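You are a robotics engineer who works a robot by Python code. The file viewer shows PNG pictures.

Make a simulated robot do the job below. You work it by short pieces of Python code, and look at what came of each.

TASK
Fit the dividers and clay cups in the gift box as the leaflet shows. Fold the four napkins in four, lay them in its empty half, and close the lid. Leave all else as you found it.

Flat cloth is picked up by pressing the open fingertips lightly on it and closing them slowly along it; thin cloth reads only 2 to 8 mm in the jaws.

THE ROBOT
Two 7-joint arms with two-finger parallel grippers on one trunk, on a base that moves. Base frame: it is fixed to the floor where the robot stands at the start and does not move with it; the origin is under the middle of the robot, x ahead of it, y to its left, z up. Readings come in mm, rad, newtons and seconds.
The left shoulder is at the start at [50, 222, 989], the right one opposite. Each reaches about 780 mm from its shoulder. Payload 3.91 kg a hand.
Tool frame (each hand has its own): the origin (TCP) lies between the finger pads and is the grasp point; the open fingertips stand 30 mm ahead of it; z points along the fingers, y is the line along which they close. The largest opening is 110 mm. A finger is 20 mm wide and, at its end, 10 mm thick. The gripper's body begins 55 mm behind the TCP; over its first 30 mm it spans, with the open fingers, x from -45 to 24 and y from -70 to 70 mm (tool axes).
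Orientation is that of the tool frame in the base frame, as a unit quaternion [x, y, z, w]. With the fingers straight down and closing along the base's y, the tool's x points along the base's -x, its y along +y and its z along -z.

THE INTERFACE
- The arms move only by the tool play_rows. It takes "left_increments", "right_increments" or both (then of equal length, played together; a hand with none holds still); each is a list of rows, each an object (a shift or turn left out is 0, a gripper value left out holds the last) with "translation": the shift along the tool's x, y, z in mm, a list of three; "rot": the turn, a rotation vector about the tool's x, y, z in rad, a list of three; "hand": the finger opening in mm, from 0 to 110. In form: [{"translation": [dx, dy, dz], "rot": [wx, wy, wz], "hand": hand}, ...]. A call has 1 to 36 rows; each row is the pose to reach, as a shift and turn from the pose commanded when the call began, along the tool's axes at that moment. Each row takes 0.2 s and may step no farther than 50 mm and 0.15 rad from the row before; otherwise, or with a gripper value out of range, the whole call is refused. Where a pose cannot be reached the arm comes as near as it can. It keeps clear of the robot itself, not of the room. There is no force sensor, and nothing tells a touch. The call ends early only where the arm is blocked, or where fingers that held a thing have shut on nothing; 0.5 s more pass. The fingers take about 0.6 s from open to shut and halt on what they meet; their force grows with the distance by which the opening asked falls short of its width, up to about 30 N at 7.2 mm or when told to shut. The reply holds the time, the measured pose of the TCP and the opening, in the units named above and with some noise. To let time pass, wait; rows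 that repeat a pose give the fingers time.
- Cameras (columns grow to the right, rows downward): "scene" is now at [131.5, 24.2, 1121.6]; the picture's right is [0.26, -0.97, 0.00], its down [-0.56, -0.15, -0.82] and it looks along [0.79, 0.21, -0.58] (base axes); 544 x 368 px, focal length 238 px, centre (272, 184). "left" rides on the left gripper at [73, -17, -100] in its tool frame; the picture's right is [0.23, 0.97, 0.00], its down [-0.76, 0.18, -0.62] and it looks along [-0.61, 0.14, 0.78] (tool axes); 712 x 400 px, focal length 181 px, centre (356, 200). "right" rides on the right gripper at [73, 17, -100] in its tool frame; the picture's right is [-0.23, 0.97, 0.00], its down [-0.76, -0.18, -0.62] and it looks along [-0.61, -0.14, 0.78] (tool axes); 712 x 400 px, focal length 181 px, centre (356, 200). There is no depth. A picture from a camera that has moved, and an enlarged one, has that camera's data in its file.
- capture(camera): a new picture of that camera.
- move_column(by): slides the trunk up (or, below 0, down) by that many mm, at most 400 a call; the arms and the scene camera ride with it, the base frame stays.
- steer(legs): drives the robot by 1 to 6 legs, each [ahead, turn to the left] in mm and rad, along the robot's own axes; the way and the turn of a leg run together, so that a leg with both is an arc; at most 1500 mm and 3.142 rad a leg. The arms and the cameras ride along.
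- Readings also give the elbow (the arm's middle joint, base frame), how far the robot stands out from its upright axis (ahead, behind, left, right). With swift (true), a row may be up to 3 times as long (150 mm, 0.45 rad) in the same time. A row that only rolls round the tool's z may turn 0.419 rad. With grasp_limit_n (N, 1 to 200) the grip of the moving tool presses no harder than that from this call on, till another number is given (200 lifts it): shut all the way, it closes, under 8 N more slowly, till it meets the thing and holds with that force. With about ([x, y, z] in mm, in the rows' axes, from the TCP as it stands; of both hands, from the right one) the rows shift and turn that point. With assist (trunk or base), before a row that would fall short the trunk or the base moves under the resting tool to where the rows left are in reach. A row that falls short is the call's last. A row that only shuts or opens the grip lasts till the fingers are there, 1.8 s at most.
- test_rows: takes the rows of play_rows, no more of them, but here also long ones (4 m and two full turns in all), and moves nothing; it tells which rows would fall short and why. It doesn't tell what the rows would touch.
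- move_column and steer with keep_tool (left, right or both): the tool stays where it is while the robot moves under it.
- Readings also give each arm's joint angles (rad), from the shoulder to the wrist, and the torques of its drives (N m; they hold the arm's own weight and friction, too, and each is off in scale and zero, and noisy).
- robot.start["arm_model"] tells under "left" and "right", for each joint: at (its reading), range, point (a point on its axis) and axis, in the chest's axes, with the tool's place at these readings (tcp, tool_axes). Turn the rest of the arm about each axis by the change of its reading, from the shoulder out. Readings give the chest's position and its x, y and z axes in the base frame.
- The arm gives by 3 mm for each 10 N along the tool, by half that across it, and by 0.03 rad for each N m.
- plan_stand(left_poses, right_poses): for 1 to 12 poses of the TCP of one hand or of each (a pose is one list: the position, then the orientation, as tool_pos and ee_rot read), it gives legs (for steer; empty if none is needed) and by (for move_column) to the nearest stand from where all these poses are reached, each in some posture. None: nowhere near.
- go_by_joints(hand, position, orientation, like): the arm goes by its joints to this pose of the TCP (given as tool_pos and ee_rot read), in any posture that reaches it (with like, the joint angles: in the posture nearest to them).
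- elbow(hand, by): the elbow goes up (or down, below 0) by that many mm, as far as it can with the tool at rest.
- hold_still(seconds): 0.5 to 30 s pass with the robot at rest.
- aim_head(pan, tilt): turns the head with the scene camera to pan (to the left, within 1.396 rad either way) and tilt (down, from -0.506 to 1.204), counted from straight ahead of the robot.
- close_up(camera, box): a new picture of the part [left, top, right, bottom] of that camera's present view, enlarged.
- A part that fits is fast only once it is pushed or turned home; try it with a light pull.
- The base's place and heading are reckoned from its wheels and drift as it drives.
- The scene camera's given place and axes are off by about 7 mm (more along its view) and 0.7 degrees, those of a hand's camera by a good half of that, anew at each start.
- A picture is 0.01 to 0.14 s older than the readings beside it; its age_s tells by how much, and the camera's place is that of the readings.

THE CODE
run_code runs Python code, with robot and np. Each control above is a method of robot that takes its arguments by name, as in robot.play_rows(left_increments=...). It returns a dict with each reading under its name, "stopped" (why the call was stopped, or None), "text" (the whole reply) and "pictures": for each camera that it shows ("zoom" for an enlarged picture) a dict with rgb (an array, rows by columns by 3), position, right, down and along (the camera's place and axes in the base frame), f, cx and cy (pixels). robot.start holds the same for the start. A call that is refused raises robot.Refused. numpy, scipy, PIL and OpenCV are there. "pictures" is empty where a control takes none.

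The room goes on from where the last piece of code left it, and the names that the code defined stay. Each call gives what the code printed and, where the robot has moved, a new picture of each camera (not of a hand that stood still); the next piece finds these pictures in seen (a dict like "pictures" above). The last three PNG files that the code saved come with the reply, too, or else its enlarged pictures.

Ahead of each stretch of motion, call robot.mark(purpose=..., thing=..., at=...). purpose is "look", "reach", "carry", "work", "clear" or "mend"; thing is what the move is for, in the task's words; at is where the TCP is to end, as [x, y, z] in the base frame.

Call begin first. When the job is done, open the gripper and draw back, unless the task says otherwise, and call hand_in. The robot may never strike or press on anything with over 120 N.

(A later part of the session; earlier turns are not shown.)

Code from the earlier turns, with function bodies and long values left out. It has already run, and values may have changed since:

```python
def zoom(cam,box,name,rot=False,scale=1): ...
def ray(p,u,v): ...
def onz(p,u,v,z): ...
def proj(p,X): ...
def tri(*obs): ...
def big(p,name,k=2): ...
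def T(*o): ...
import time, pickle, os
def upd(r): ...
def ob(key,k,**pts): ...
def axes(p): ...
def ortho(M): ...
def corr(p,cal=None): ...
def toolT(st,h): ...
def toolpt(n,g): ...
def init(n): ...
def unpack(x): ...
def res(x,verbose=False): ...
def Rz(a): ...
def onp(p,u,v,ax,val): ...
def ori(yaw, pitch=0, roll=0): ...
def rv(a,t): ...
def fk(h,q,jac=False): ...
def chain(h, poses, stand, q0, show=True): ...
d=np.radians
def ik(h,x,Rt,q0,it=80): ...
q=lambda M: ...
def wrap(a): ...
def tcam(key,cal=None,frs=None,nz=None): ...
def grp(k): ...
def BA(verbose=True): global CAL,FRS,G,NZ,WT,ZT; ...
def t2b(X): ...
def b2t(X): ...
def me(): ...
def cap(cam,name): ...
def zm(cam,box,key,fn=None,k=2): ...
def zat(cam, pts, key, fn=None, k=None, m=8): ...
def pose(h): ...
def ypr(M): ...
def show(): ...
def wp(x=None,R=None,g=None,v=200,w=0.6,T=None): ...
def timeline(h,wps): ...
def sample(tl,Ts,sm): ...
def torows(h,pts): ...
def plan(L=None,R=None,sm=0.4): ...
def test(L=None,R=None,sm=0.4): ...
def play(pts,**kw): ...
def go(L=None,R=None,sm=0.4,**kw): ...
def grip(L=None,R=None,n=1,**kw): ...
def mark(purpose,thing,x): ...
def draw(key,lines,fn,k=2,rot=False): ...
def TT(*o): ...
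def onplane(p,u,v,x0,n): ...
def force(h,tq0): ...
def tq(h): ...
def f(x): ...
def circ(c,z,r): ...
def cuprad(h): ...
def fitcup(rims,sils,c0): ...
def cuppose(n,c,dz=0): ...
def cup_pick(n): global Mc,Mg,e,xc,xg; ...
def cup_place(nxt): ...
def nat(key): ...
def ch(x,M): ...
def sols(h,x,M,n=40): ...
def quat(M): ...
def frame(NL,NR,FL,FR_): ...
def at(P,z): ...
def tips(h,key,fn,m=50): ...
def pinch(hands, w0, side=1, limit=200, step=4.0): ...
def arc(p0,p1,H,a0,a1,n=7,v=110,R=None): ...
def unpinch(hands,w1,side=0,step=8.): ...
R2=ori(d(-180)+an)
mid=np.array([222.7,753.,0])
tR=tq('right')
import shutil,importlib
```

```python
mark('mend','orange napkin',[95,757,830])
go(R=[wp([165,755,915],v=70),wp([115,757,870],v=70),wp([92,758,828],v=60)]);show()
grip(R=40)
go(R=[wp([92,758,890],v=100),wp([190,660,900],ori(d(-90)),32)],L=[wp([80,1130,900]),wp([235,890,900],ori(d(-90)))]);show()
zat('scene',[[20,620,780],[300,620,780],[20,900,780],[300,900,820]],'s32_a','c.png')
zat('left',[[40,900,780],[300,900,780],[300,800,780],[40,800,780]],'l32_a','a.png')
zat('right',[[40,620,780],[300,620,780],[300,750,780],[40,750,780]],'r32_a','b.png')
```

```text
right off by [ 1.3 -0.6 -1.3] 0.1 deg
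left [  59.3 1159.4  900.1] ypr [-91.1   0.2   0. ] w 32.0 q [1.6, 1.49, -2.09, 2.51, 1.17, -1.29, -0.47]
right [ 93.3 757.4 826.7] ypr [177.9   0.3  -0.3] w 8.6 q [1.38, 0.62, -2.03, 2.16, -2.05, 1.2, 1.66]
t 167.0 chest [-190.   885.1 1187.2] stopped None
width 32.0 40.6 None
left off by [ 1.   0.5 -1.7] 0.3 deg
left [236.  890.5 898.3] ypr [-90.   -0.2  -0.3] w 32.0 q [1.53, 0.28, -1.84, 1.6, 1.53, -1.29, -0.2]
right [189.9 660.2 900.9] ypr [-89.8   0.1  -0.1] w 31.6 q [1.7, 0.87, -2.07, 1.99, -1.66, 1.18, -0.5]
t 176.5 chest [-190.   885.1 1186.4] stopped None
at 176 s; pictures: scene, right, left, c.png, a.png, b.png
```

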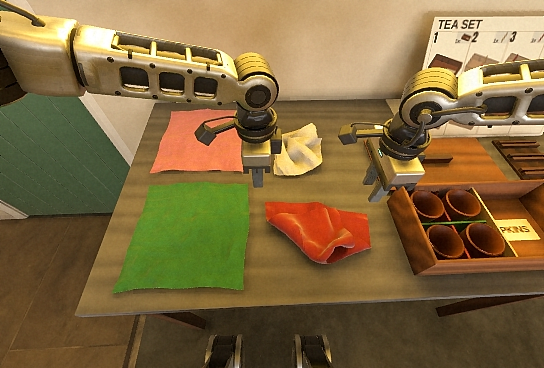

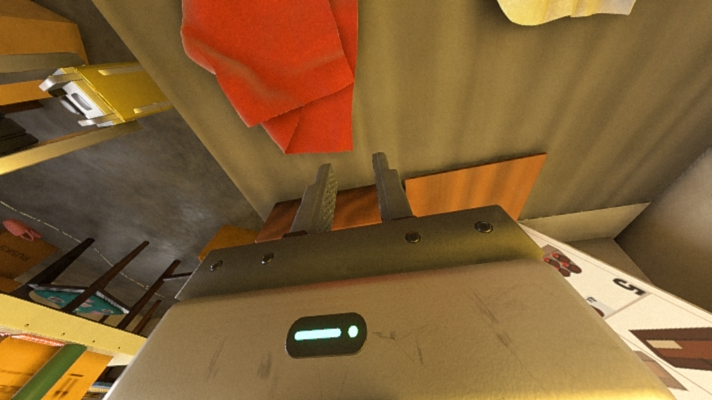

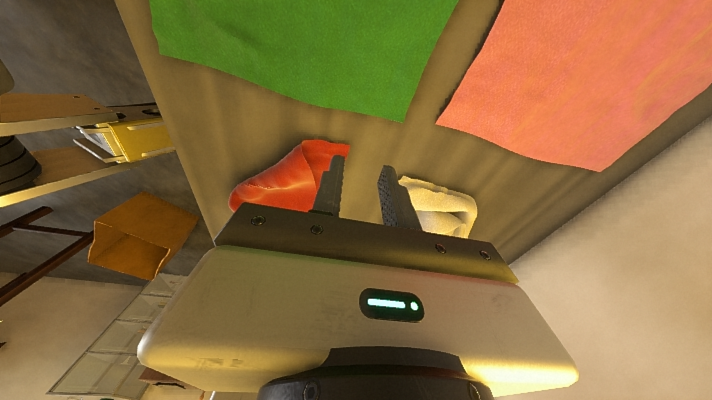

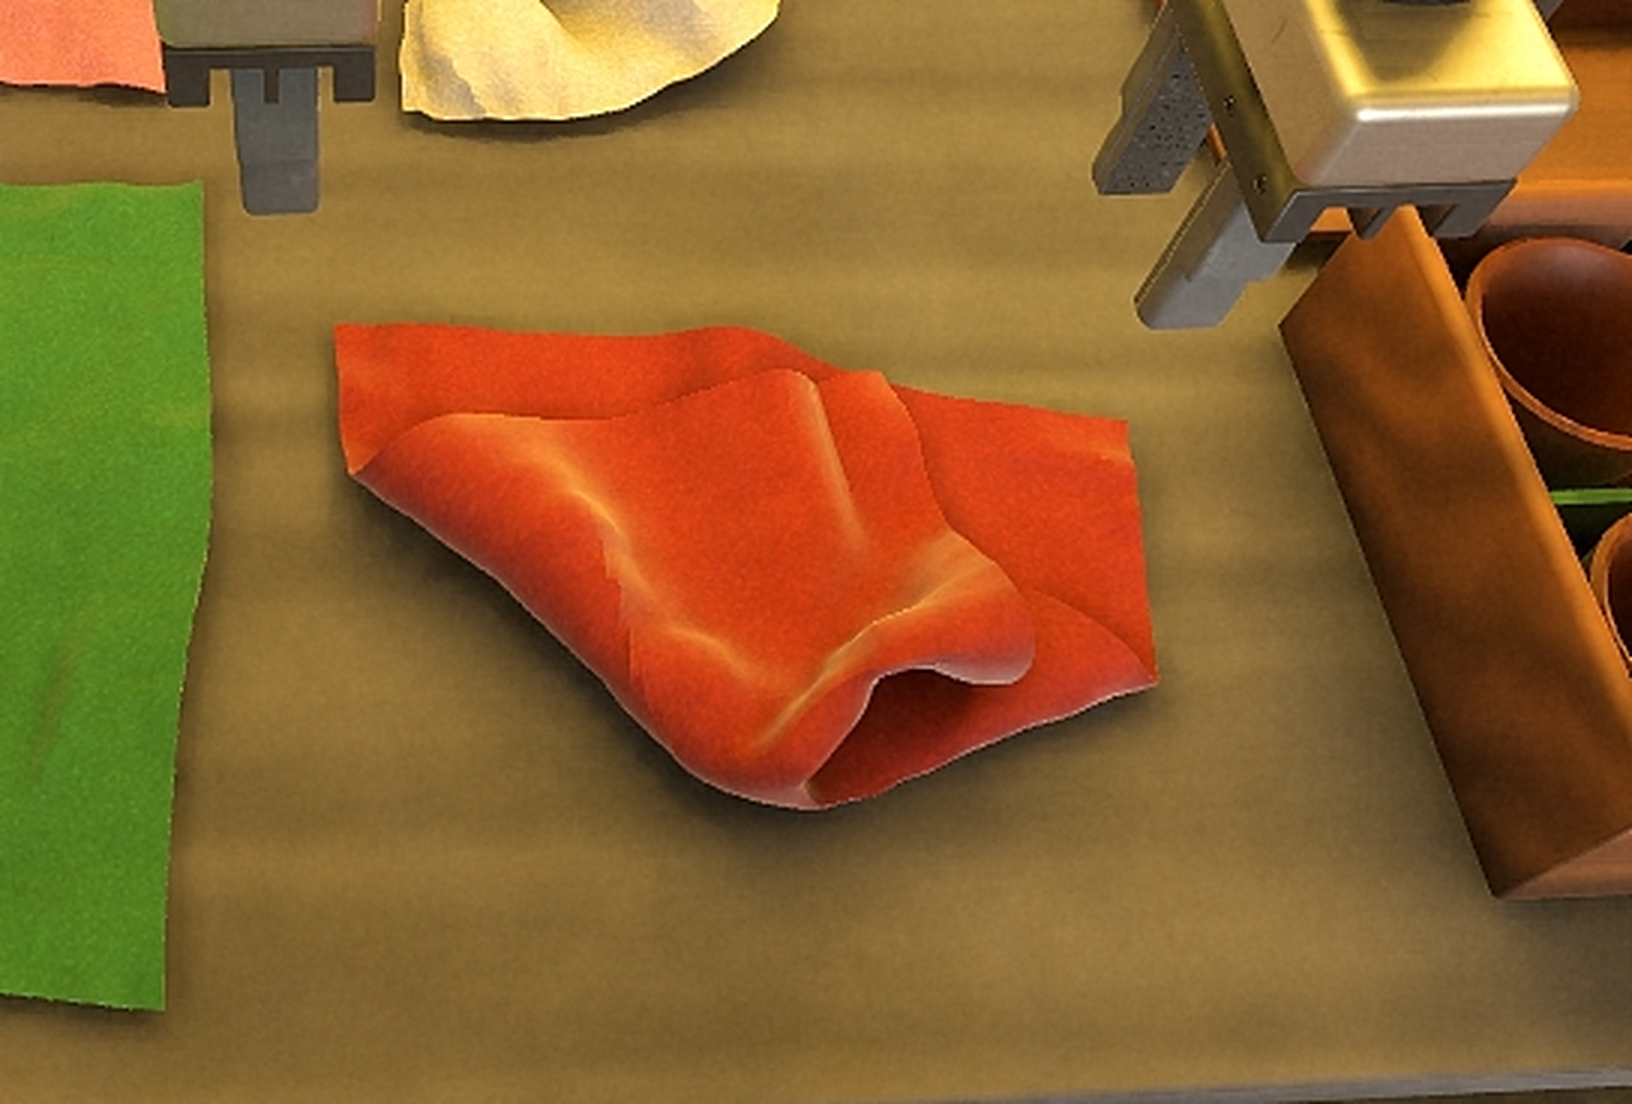

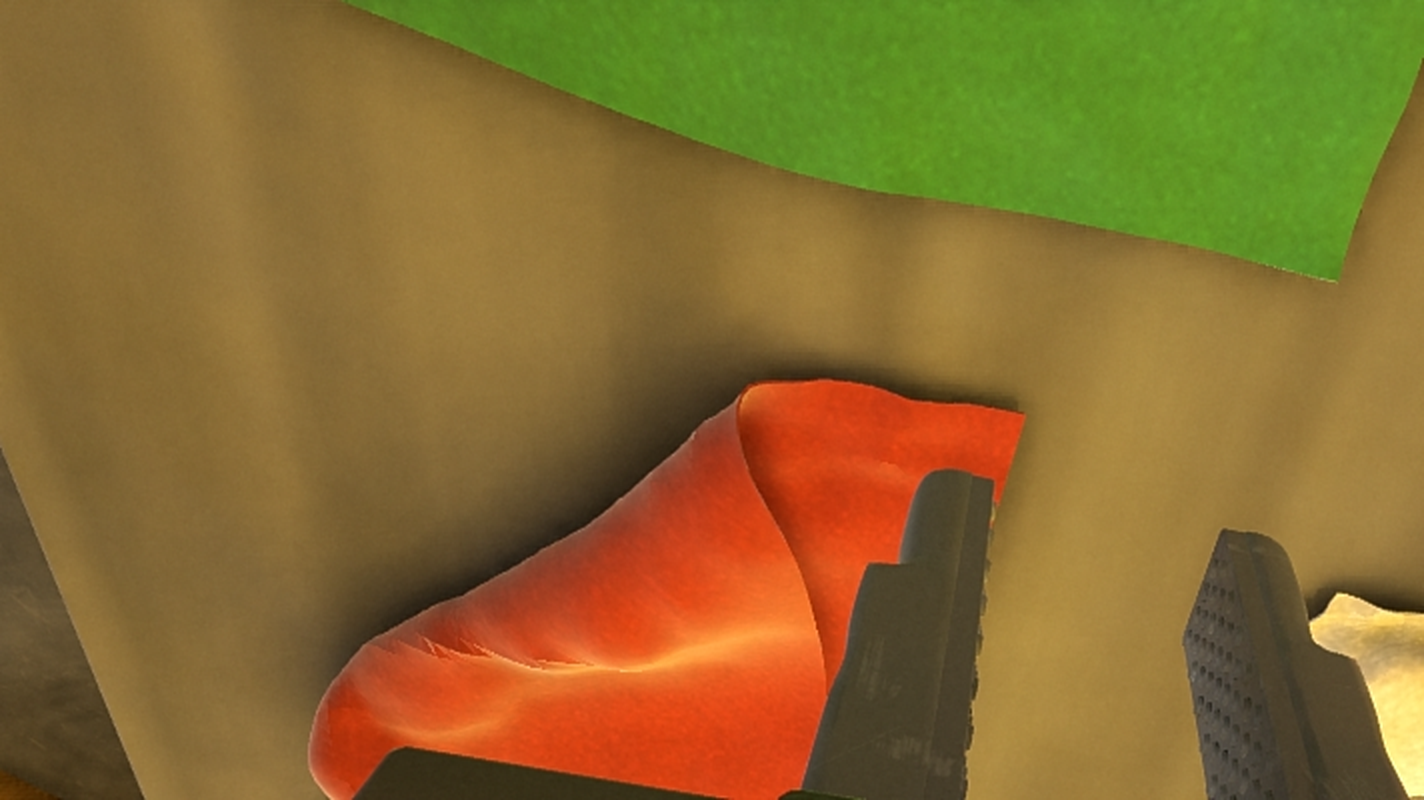

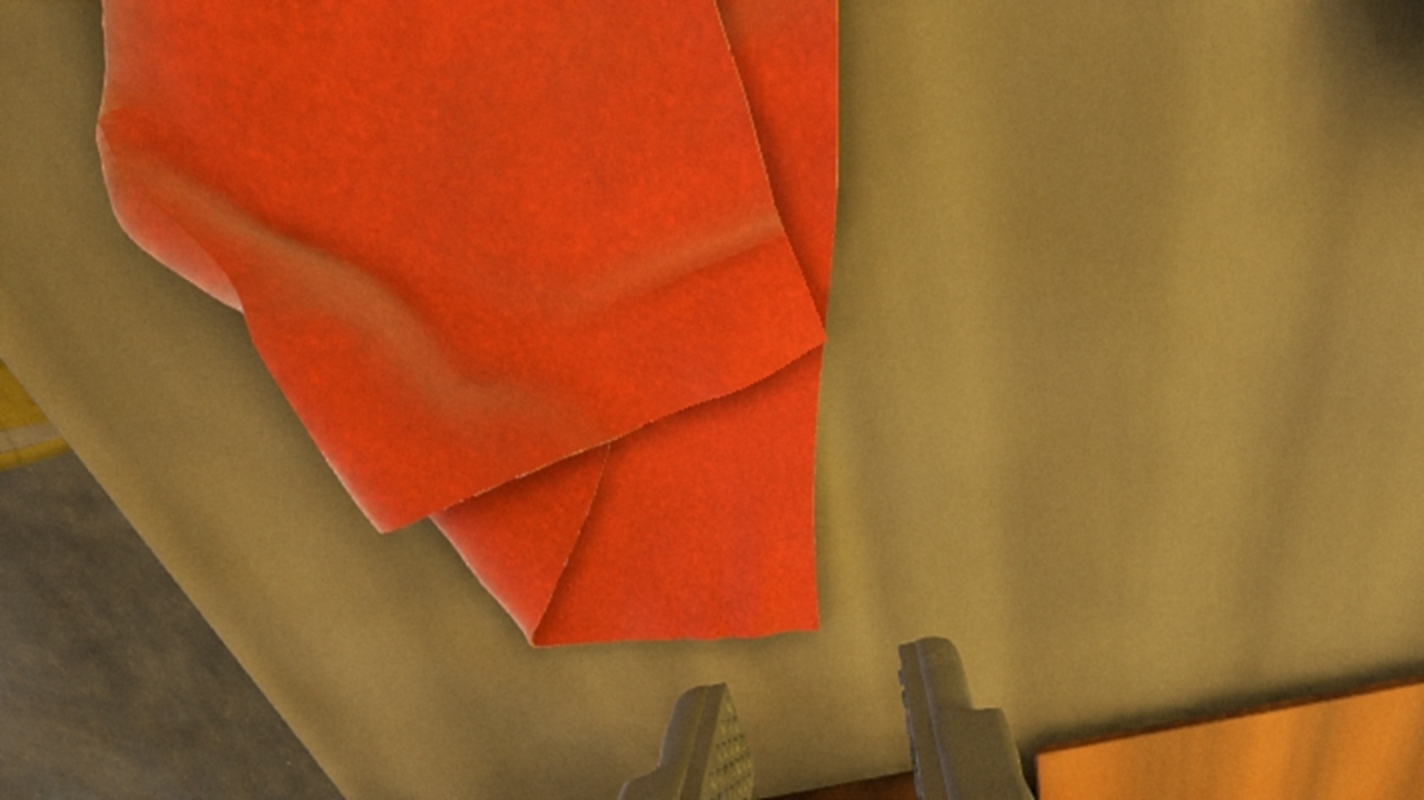

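```python
ps,pl,pr=tcam('s32_a'),tcam('l32_a'),tcam('r32_a')
def Z(p,k,u,v,z=782.5): return onz(p,u/k,v/k,z)
cL=(Z(ps,3,334,325)+Z(pl,2,1025,414))/2;cR=(Z(ps,3,1127,422)+Z(pr,2,819,630))/2
print(Z(ps,3,334,325),Z(pl,2,1025,414),Z(ps,3,1127,422),Z(pr,2,819,630))
print('left far edge',Z(ps,3,450,324),'left side',Z(ps,3,342,440),'flap',Z(ps,3,420,422,800),Z(ps,3,370,455,795))
print('right far edge',Z(ps,3,1020,408),'right side',Z(ps,3,1140,520))
```

```text
[225.1 877.7 782.5] [227.1 877.  782.5] [181.7 638.9 782.5] [181.7 639.3 782.5]
left far edge [224.1 841.6 782.5] left side [185.1 876.5 782.5] flap [181.  853.8 800. ] [173.5 868.7 795. ]
right far edge [187.7 670.3 782.5] right side [149.7 644.  782.5]
at 176 s; pictures: none, as the robot has not moved
```

```python
PL=np.array([216,863.5,0]);PR=np.array([174.2,654.6,0]);RLm=ori(d(-88));RRm=ori(d(-100))
mark('mend','orange napkin',at(PL,811))
go(L=[wp(at(PL,845),RLm,v=110),wp(at(PL,817),v=50),wp(at(PL,809),v=20)],R=[wp(at(PR,845),RRm,v=110),wp(at(PR,817),v=50),wp(at(PR,809),v=20)]);show()
pinch(['left','right'],32,side=-1)
tips('left','l33_a','a.png');tips('right','r33_a','b.png')
```

```text
left off by [-0.5 -0.   2.4] 0.3 deg
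right off by [0.3 0.4 2.1] 0.4 deg
left [215.5 863.5 811.4] ypr [-88.   -0.1   0.2] w 32.0 q [1.36, 0.16, -1.94, 1.47, 1.38, -1.16, -0.1]
right [174.5 655.  811.1] ypr [-99.9   0.2  -0.3] w 31.6 q [1.48, 0.82, -2.13, 1.89, -1.85, 1.01, -0.28]
t 178.8 chest [-190.9  885.3 1188.6] stopped None
width 2.0 2.0 None
at 182 s; pictures: scene, right, left, a.png, b.png
```

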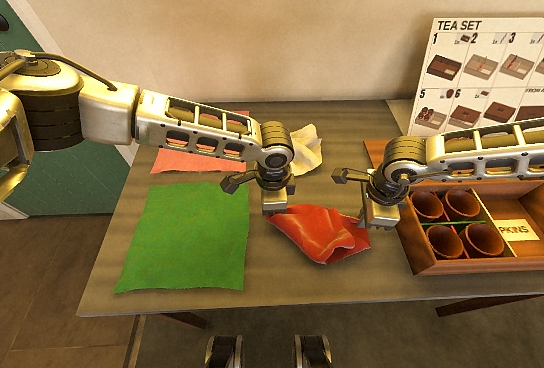

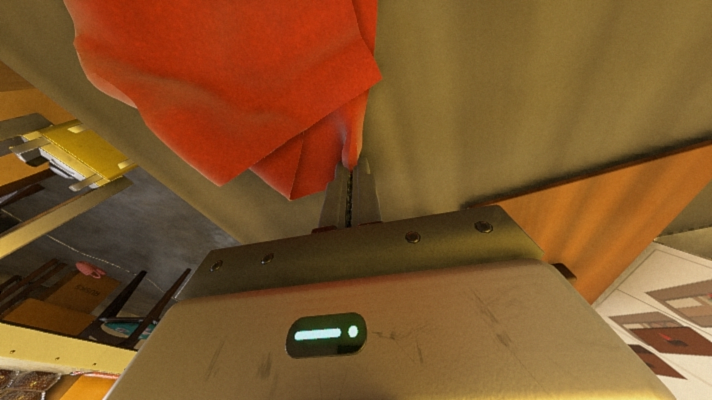

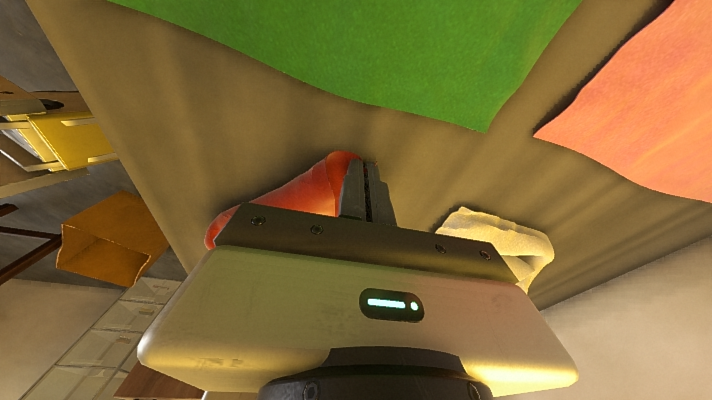

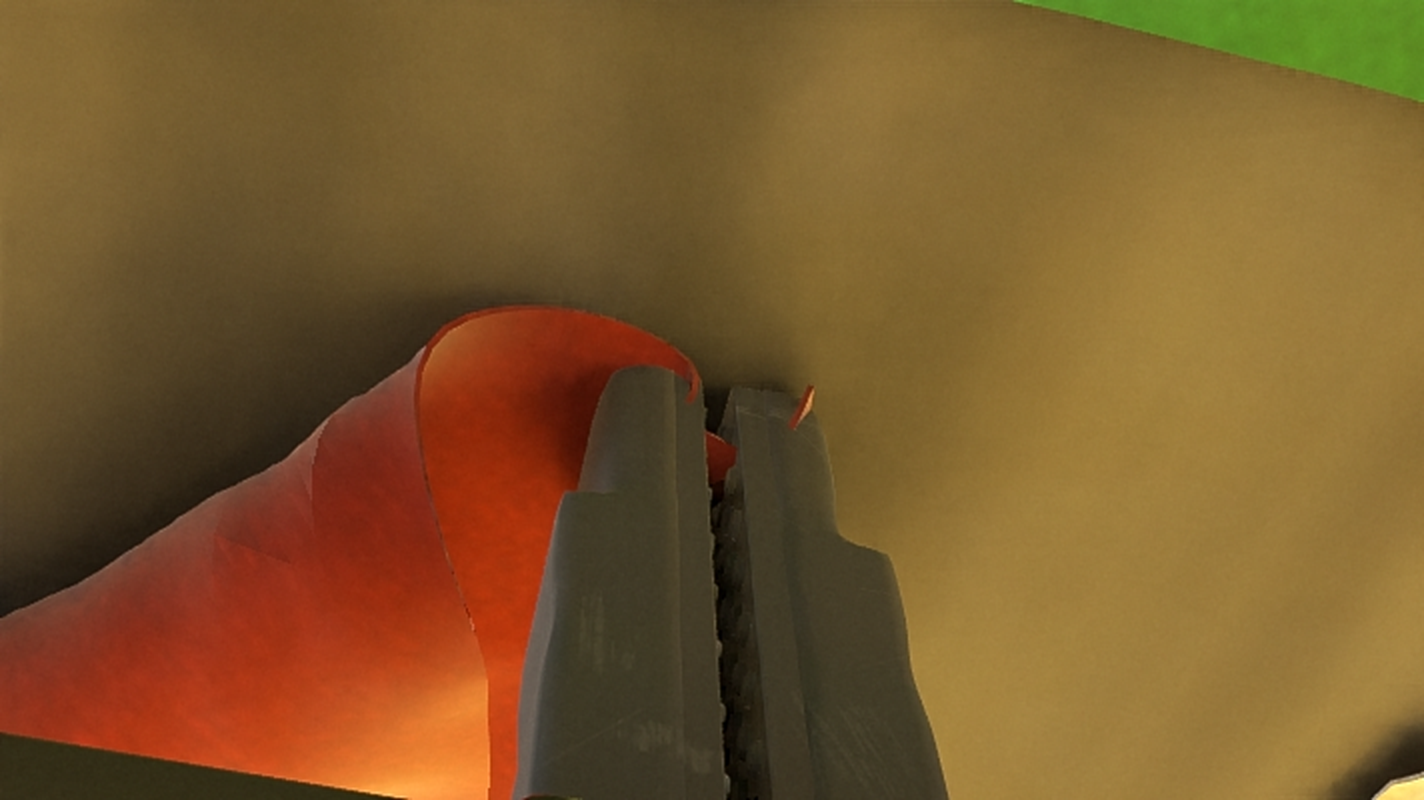

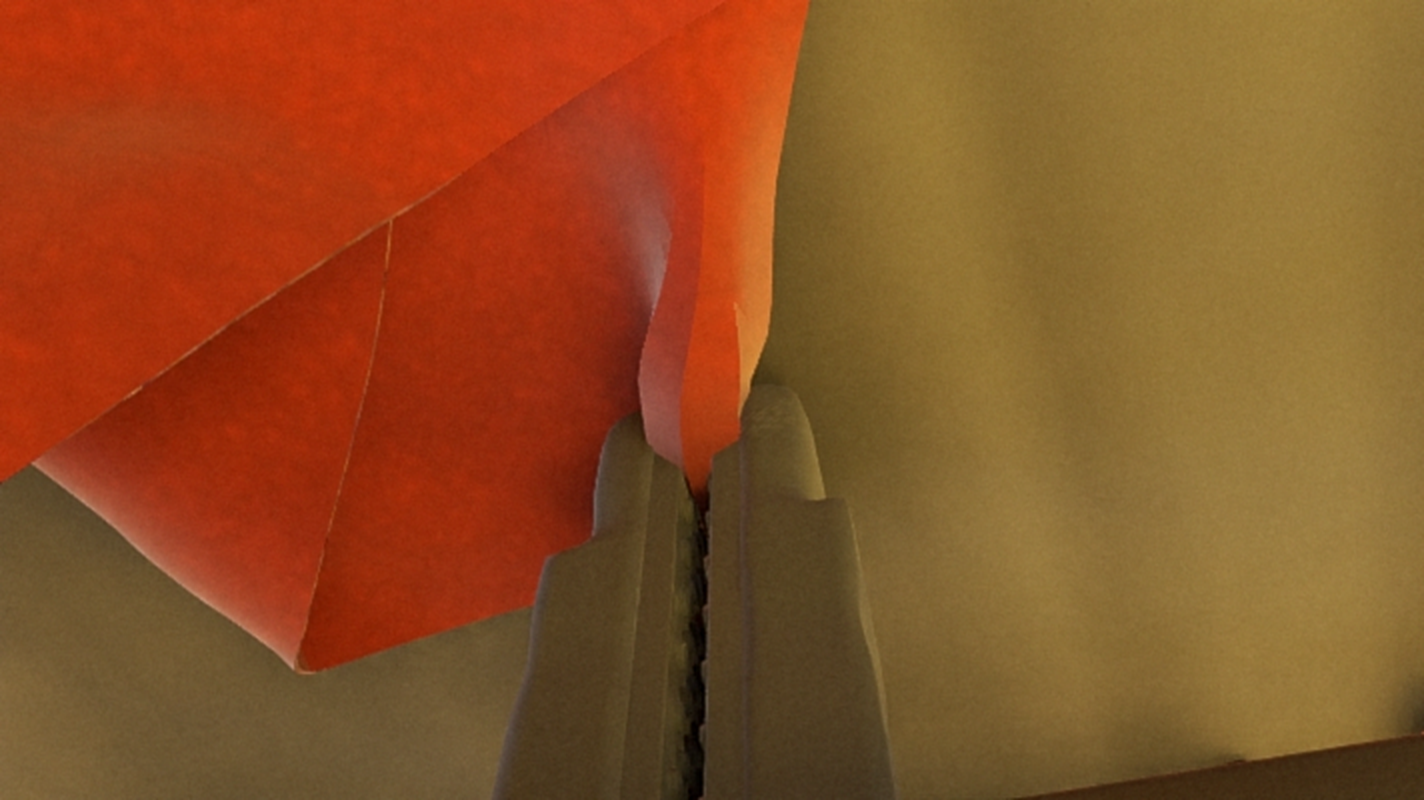

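```python
xl,_=pose('left');xr,_=pose('right');print(xl,xr,np.linalg.norm(xl-xr))
RN=ori(d(-90));HL=np.array([130,873.,1068]);HR=np.array([130,653.,1068])
mark('mend','orange napkin',HL)
go(L=[wp(xl+[-3,1,25],v=50),wp([165,870,930],RN,v=110),wp(HL,v=130)],R=[wp(xr+[0,0,25],v=50),wp([155,653,930],RN,v=110),wp(HR,v=130)]);show()
zat('scene',[[100,620,780],[200,620,1060],[100,900,780],[130,900,1060]],'s34_a','c.png')
```

```text
[201.8 862.4 811.4] [161.6 658.1 811.3] 208.24327119981578
left off by [ 0.7  0.4 -2. ] 0.5 deg
right off by [-1.2  0.4 -2.7] 0.4 deg
left [ 130.7  873.4 1066. ] ypr [-90.2   0.3  -0.4] w 2.0 q [1.82, 0.3, -1.57, 1.97, 1.82, -1.54, 0.14]
right [ 128.8  653.4 1065.3] ypr [-90.3   0.   -0.2] w 2.0 q [2.08, 1.06, -1.88, 2.26, -1.29, 1.53, -0.46]
t 185.1 chest [-190.   885.  1188.1] stopped None
at 185 s; pictures: scene, right, left, c.png
```

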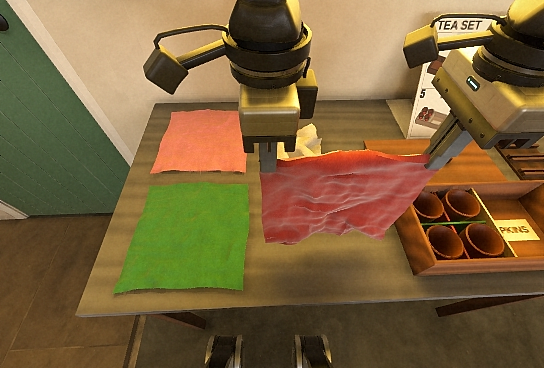

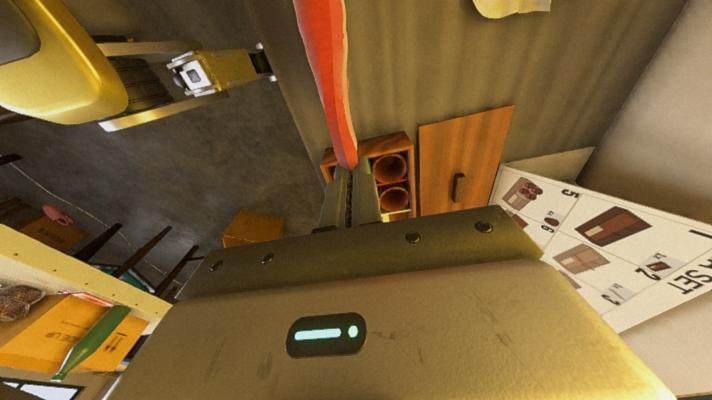

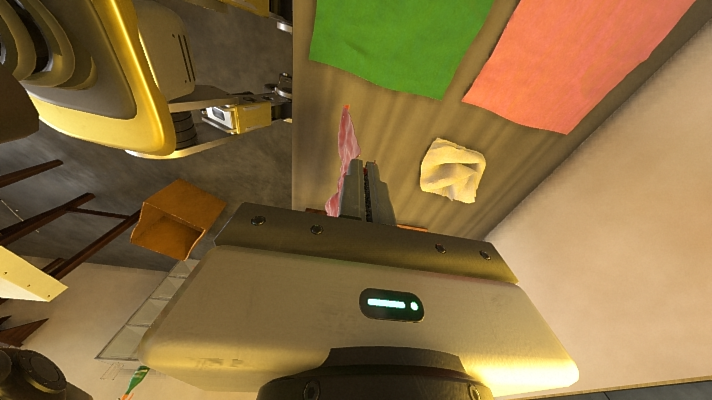

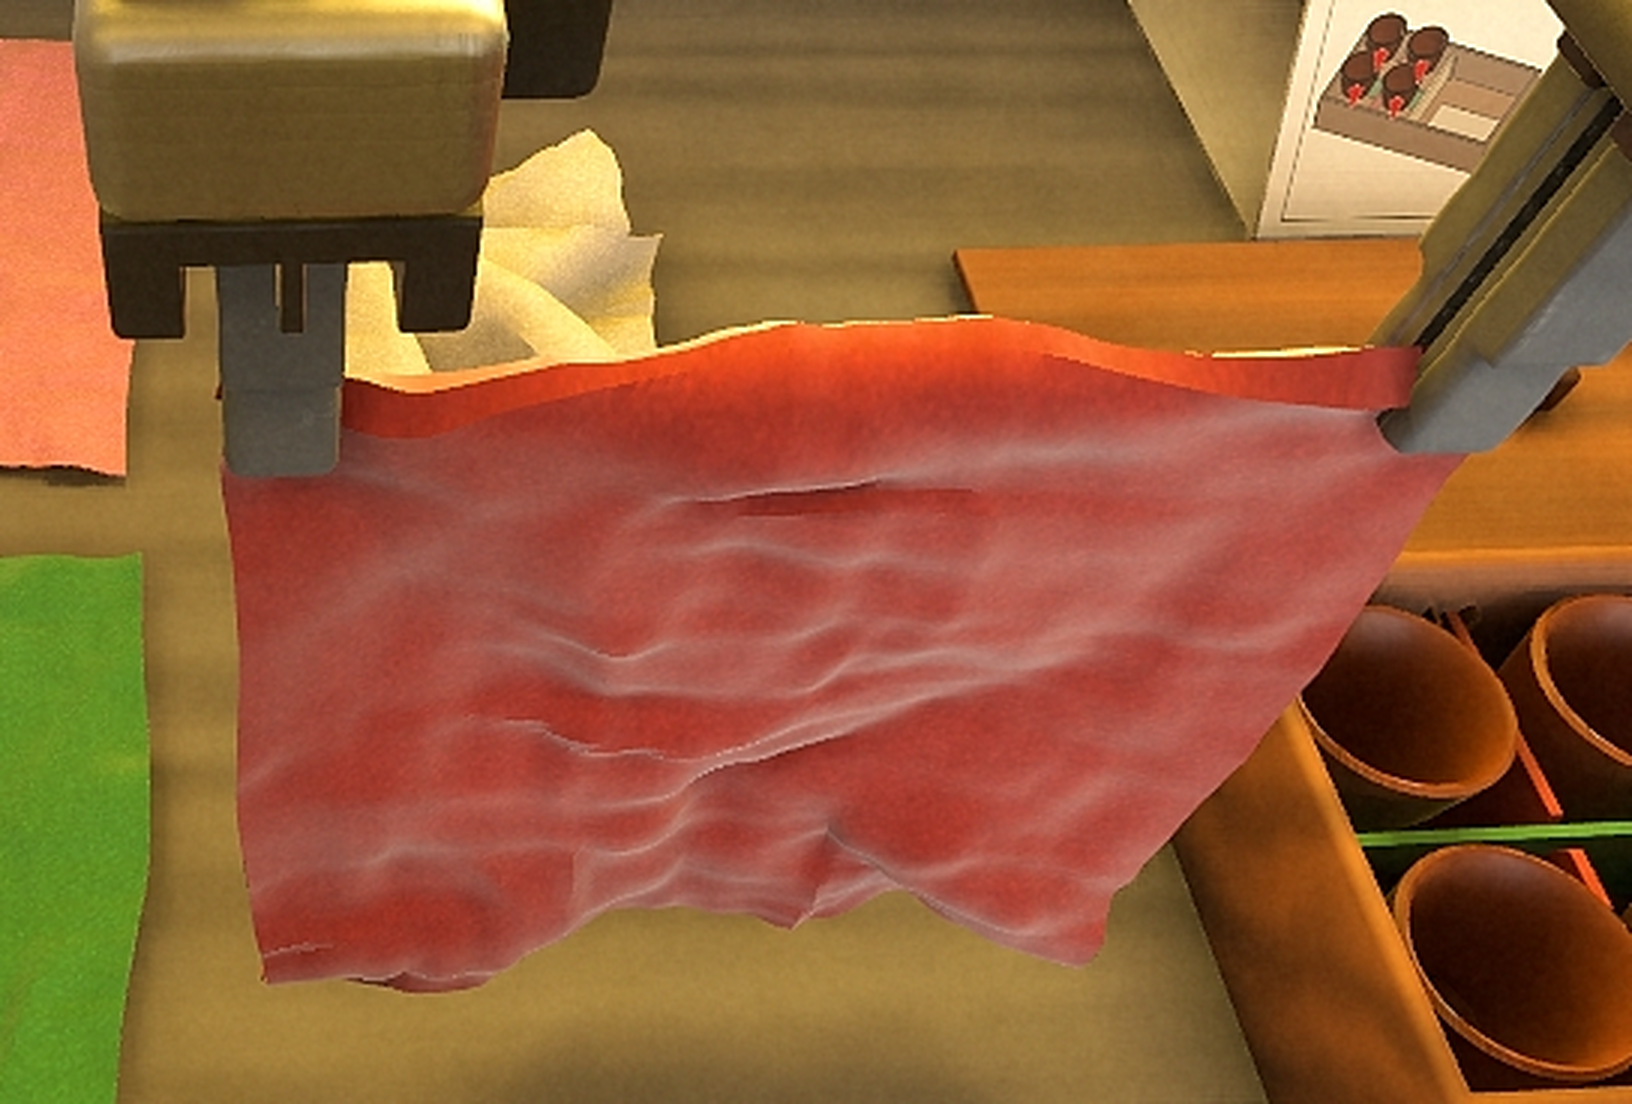

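```python
def both(path,vl,vr,R=None):
    return dict(L=[wp([u,vl,z],R,v=v) for u,z,v in path],R=[wp([u,vr,z],R,v=v) for u,z,v in path])
mark('mend','orange napkin',[262,874,918])
go(**both([(128,1042,70),(180,1018,100),(222,975,100),(264,918,100)],874,653,RN));show()
zat('scene',[[100,620,780],[280,620,920],[100,900,780],[280,900,920]],'s35_a','c.png')
zat('left',[[110,900,780],[300,900,780],[300,800,780],[110,800,780]],'l35_a','a.png')
zat('right',[[110,620,780],[300,620,780],[300,750,780],[110,750,780]],'r35_a','b.png')
```

```text
left [264.8 874.5 918. ] ypr [-90.2  -0.    0.2] w 2.0 q [1.53, 0.22, -1.78, 1.45, 1.55, -1.35, -0.29]
right [264.  653.7 918.3] ypr [-89.8  -0.3   0.2] w 2.0 q [1.68, 0.75, -1.99, 1.68, -1.52, 1.22, -0.72]
t 188.4 chest [-190.   885.1 1188.1] stopped None
at 188 s; pictures: scene, right, left, c.png, a.png, b.png
```

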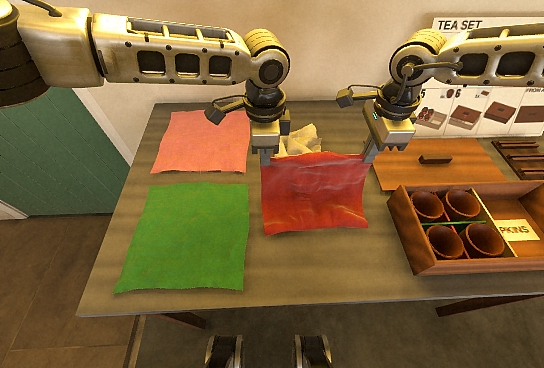

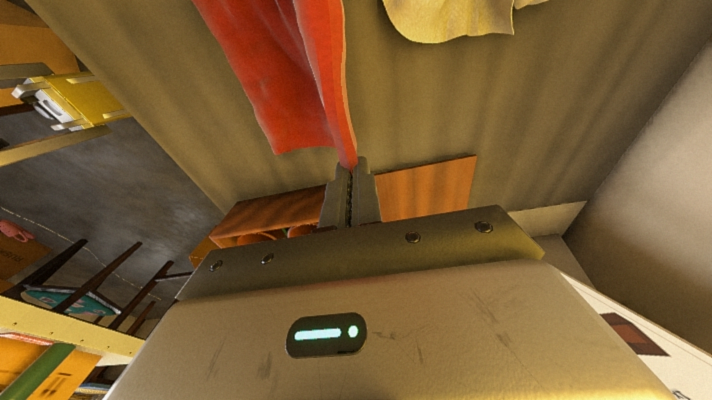

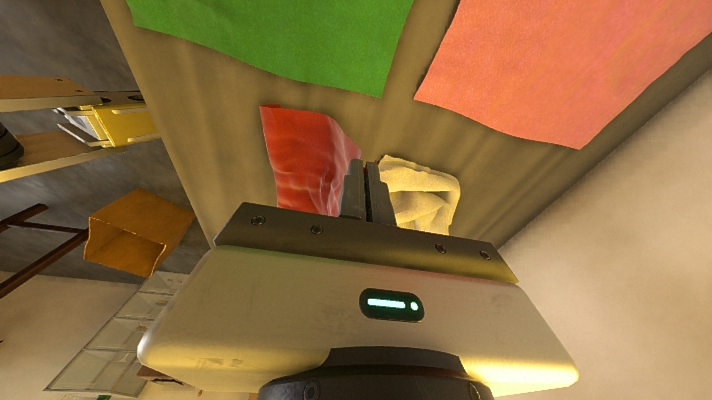

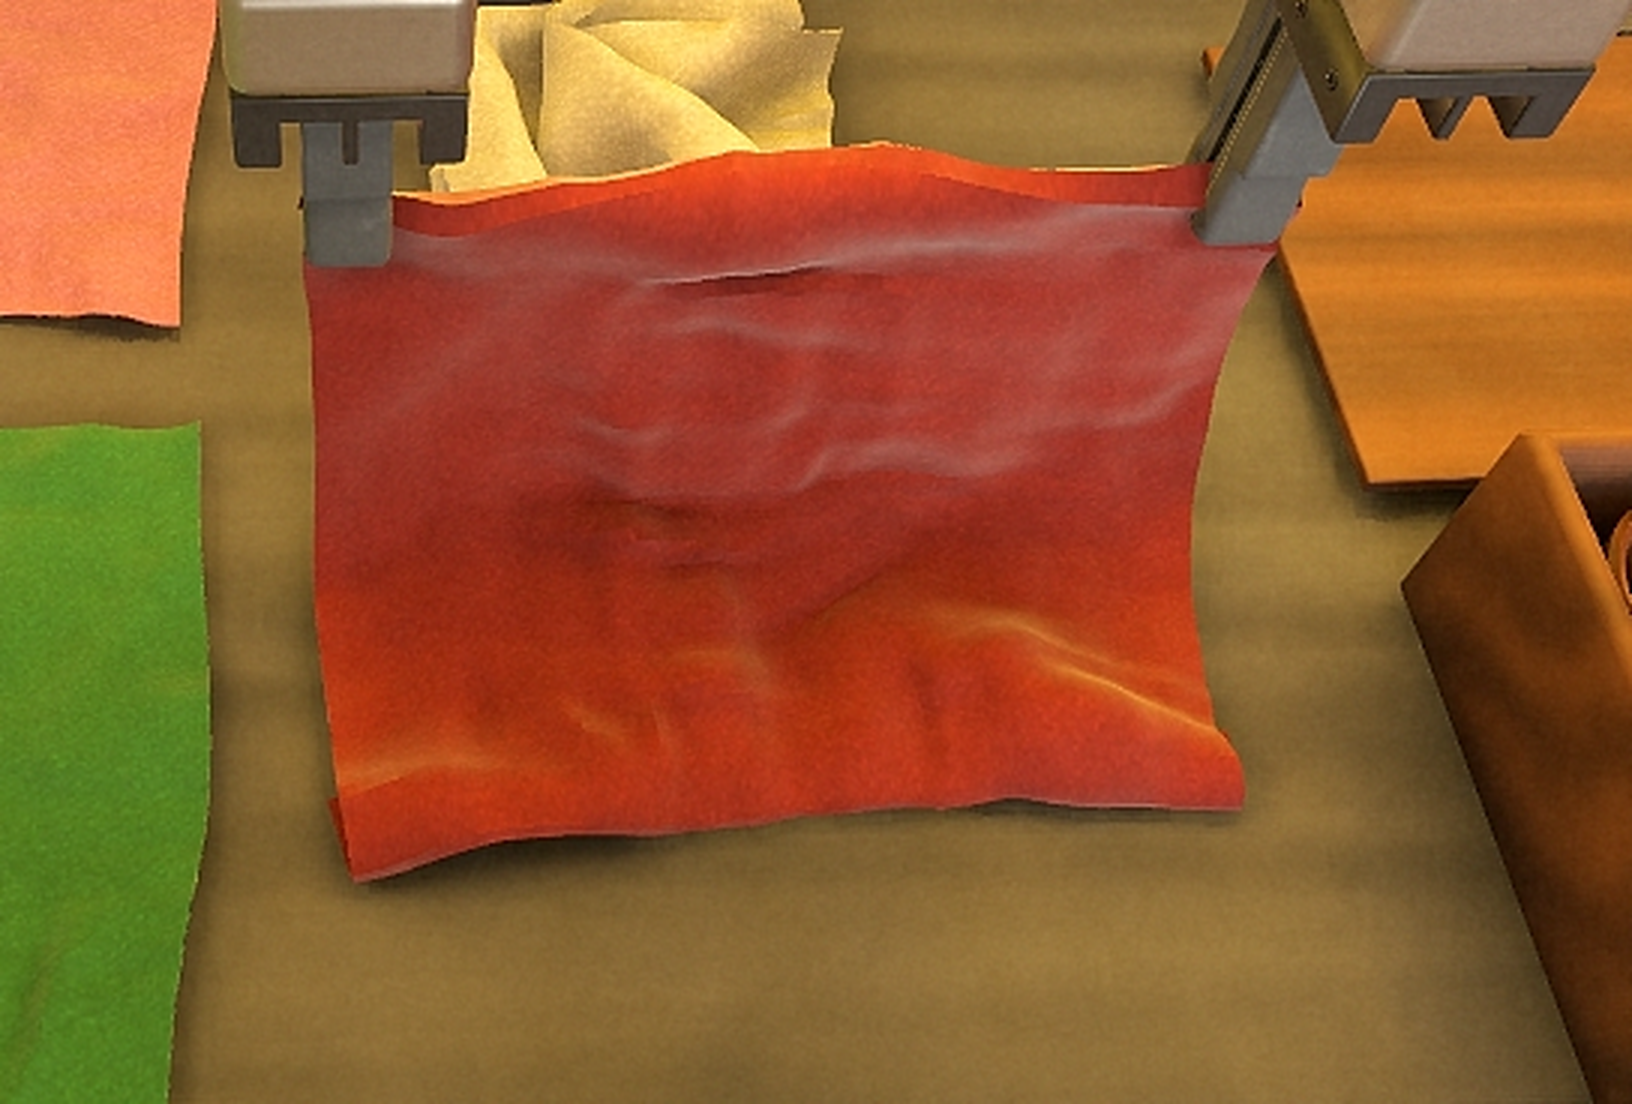

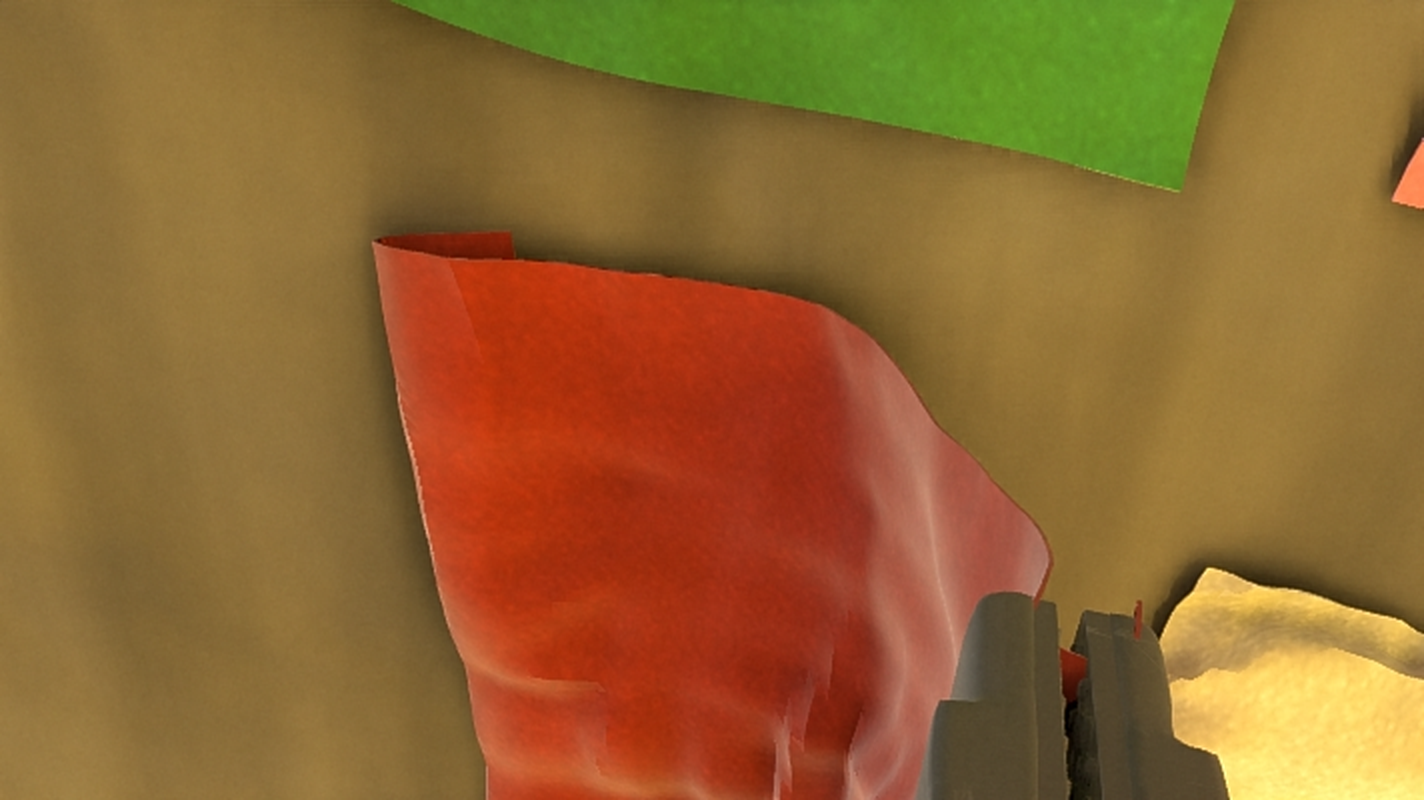

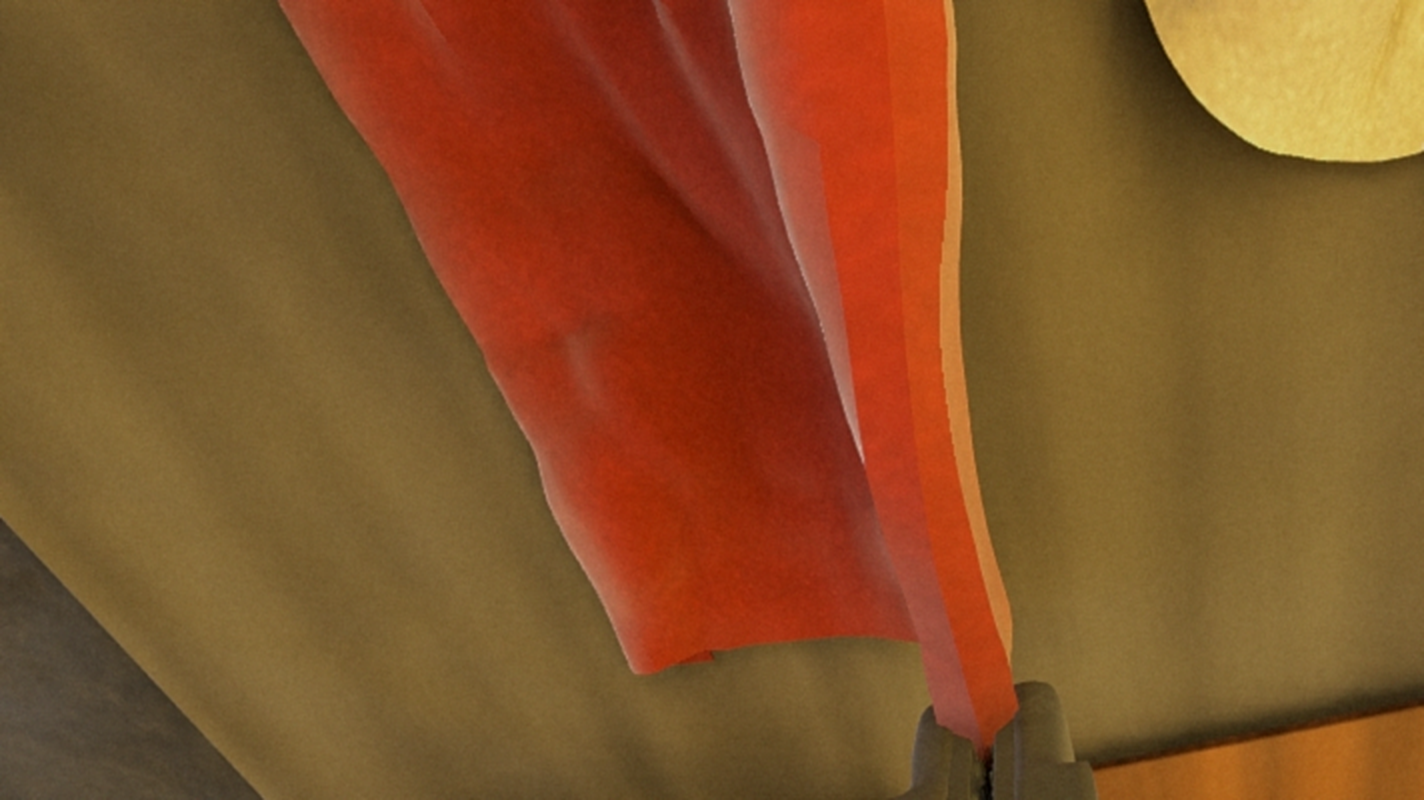

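```python
print(Z(tcam('l35_a'),2,512,232),Z(tcam('l35_a'),2,374,240,786),Z(tcam('r35_a'),2,714,660),Z(tcam('r35_a'),2,638,673,786))
mark('mend','orange napkin',[305,874,938])
go(**both([(305,938,60)],874,653,RN));show()
zat('scene',[[100,620,780],[300,620,940],[100,900,780],[300,900,940]],'s36_a','c.png')
zat('left',[[110,900,780],[300,900,780],[300,800,780],[110,800,780]],'l36_a','a.png')
zat('right',[[110,620,780],[300,620,780],[300,750,780],[110,750,780]],'r36_a','b.png')
```

```text
[164.8 884.9 782.5] [141.5 879.  786. ] [172.3 643.7 782.5] [150.1 646.1 786. ]
left [304.8 873.4 938.3] ypr [-89.8  -0.1  -0.1] w 2.0 q [1.56, 0.16, -1.76, 1.26, 1.62, -1.39, -0.43]
right [305.2 652.7 937.8] ypr [-89.8   0.2   0. ] w 2.0 q [1.7, 0.66, -1.97, 1.48, -1.44, 1.27, -0.83]
t 190.0 chest [-190.   885.  1187.3] stopped None
at 190 s; pictures: scene, right, left, c.png, a.png, b.png
```

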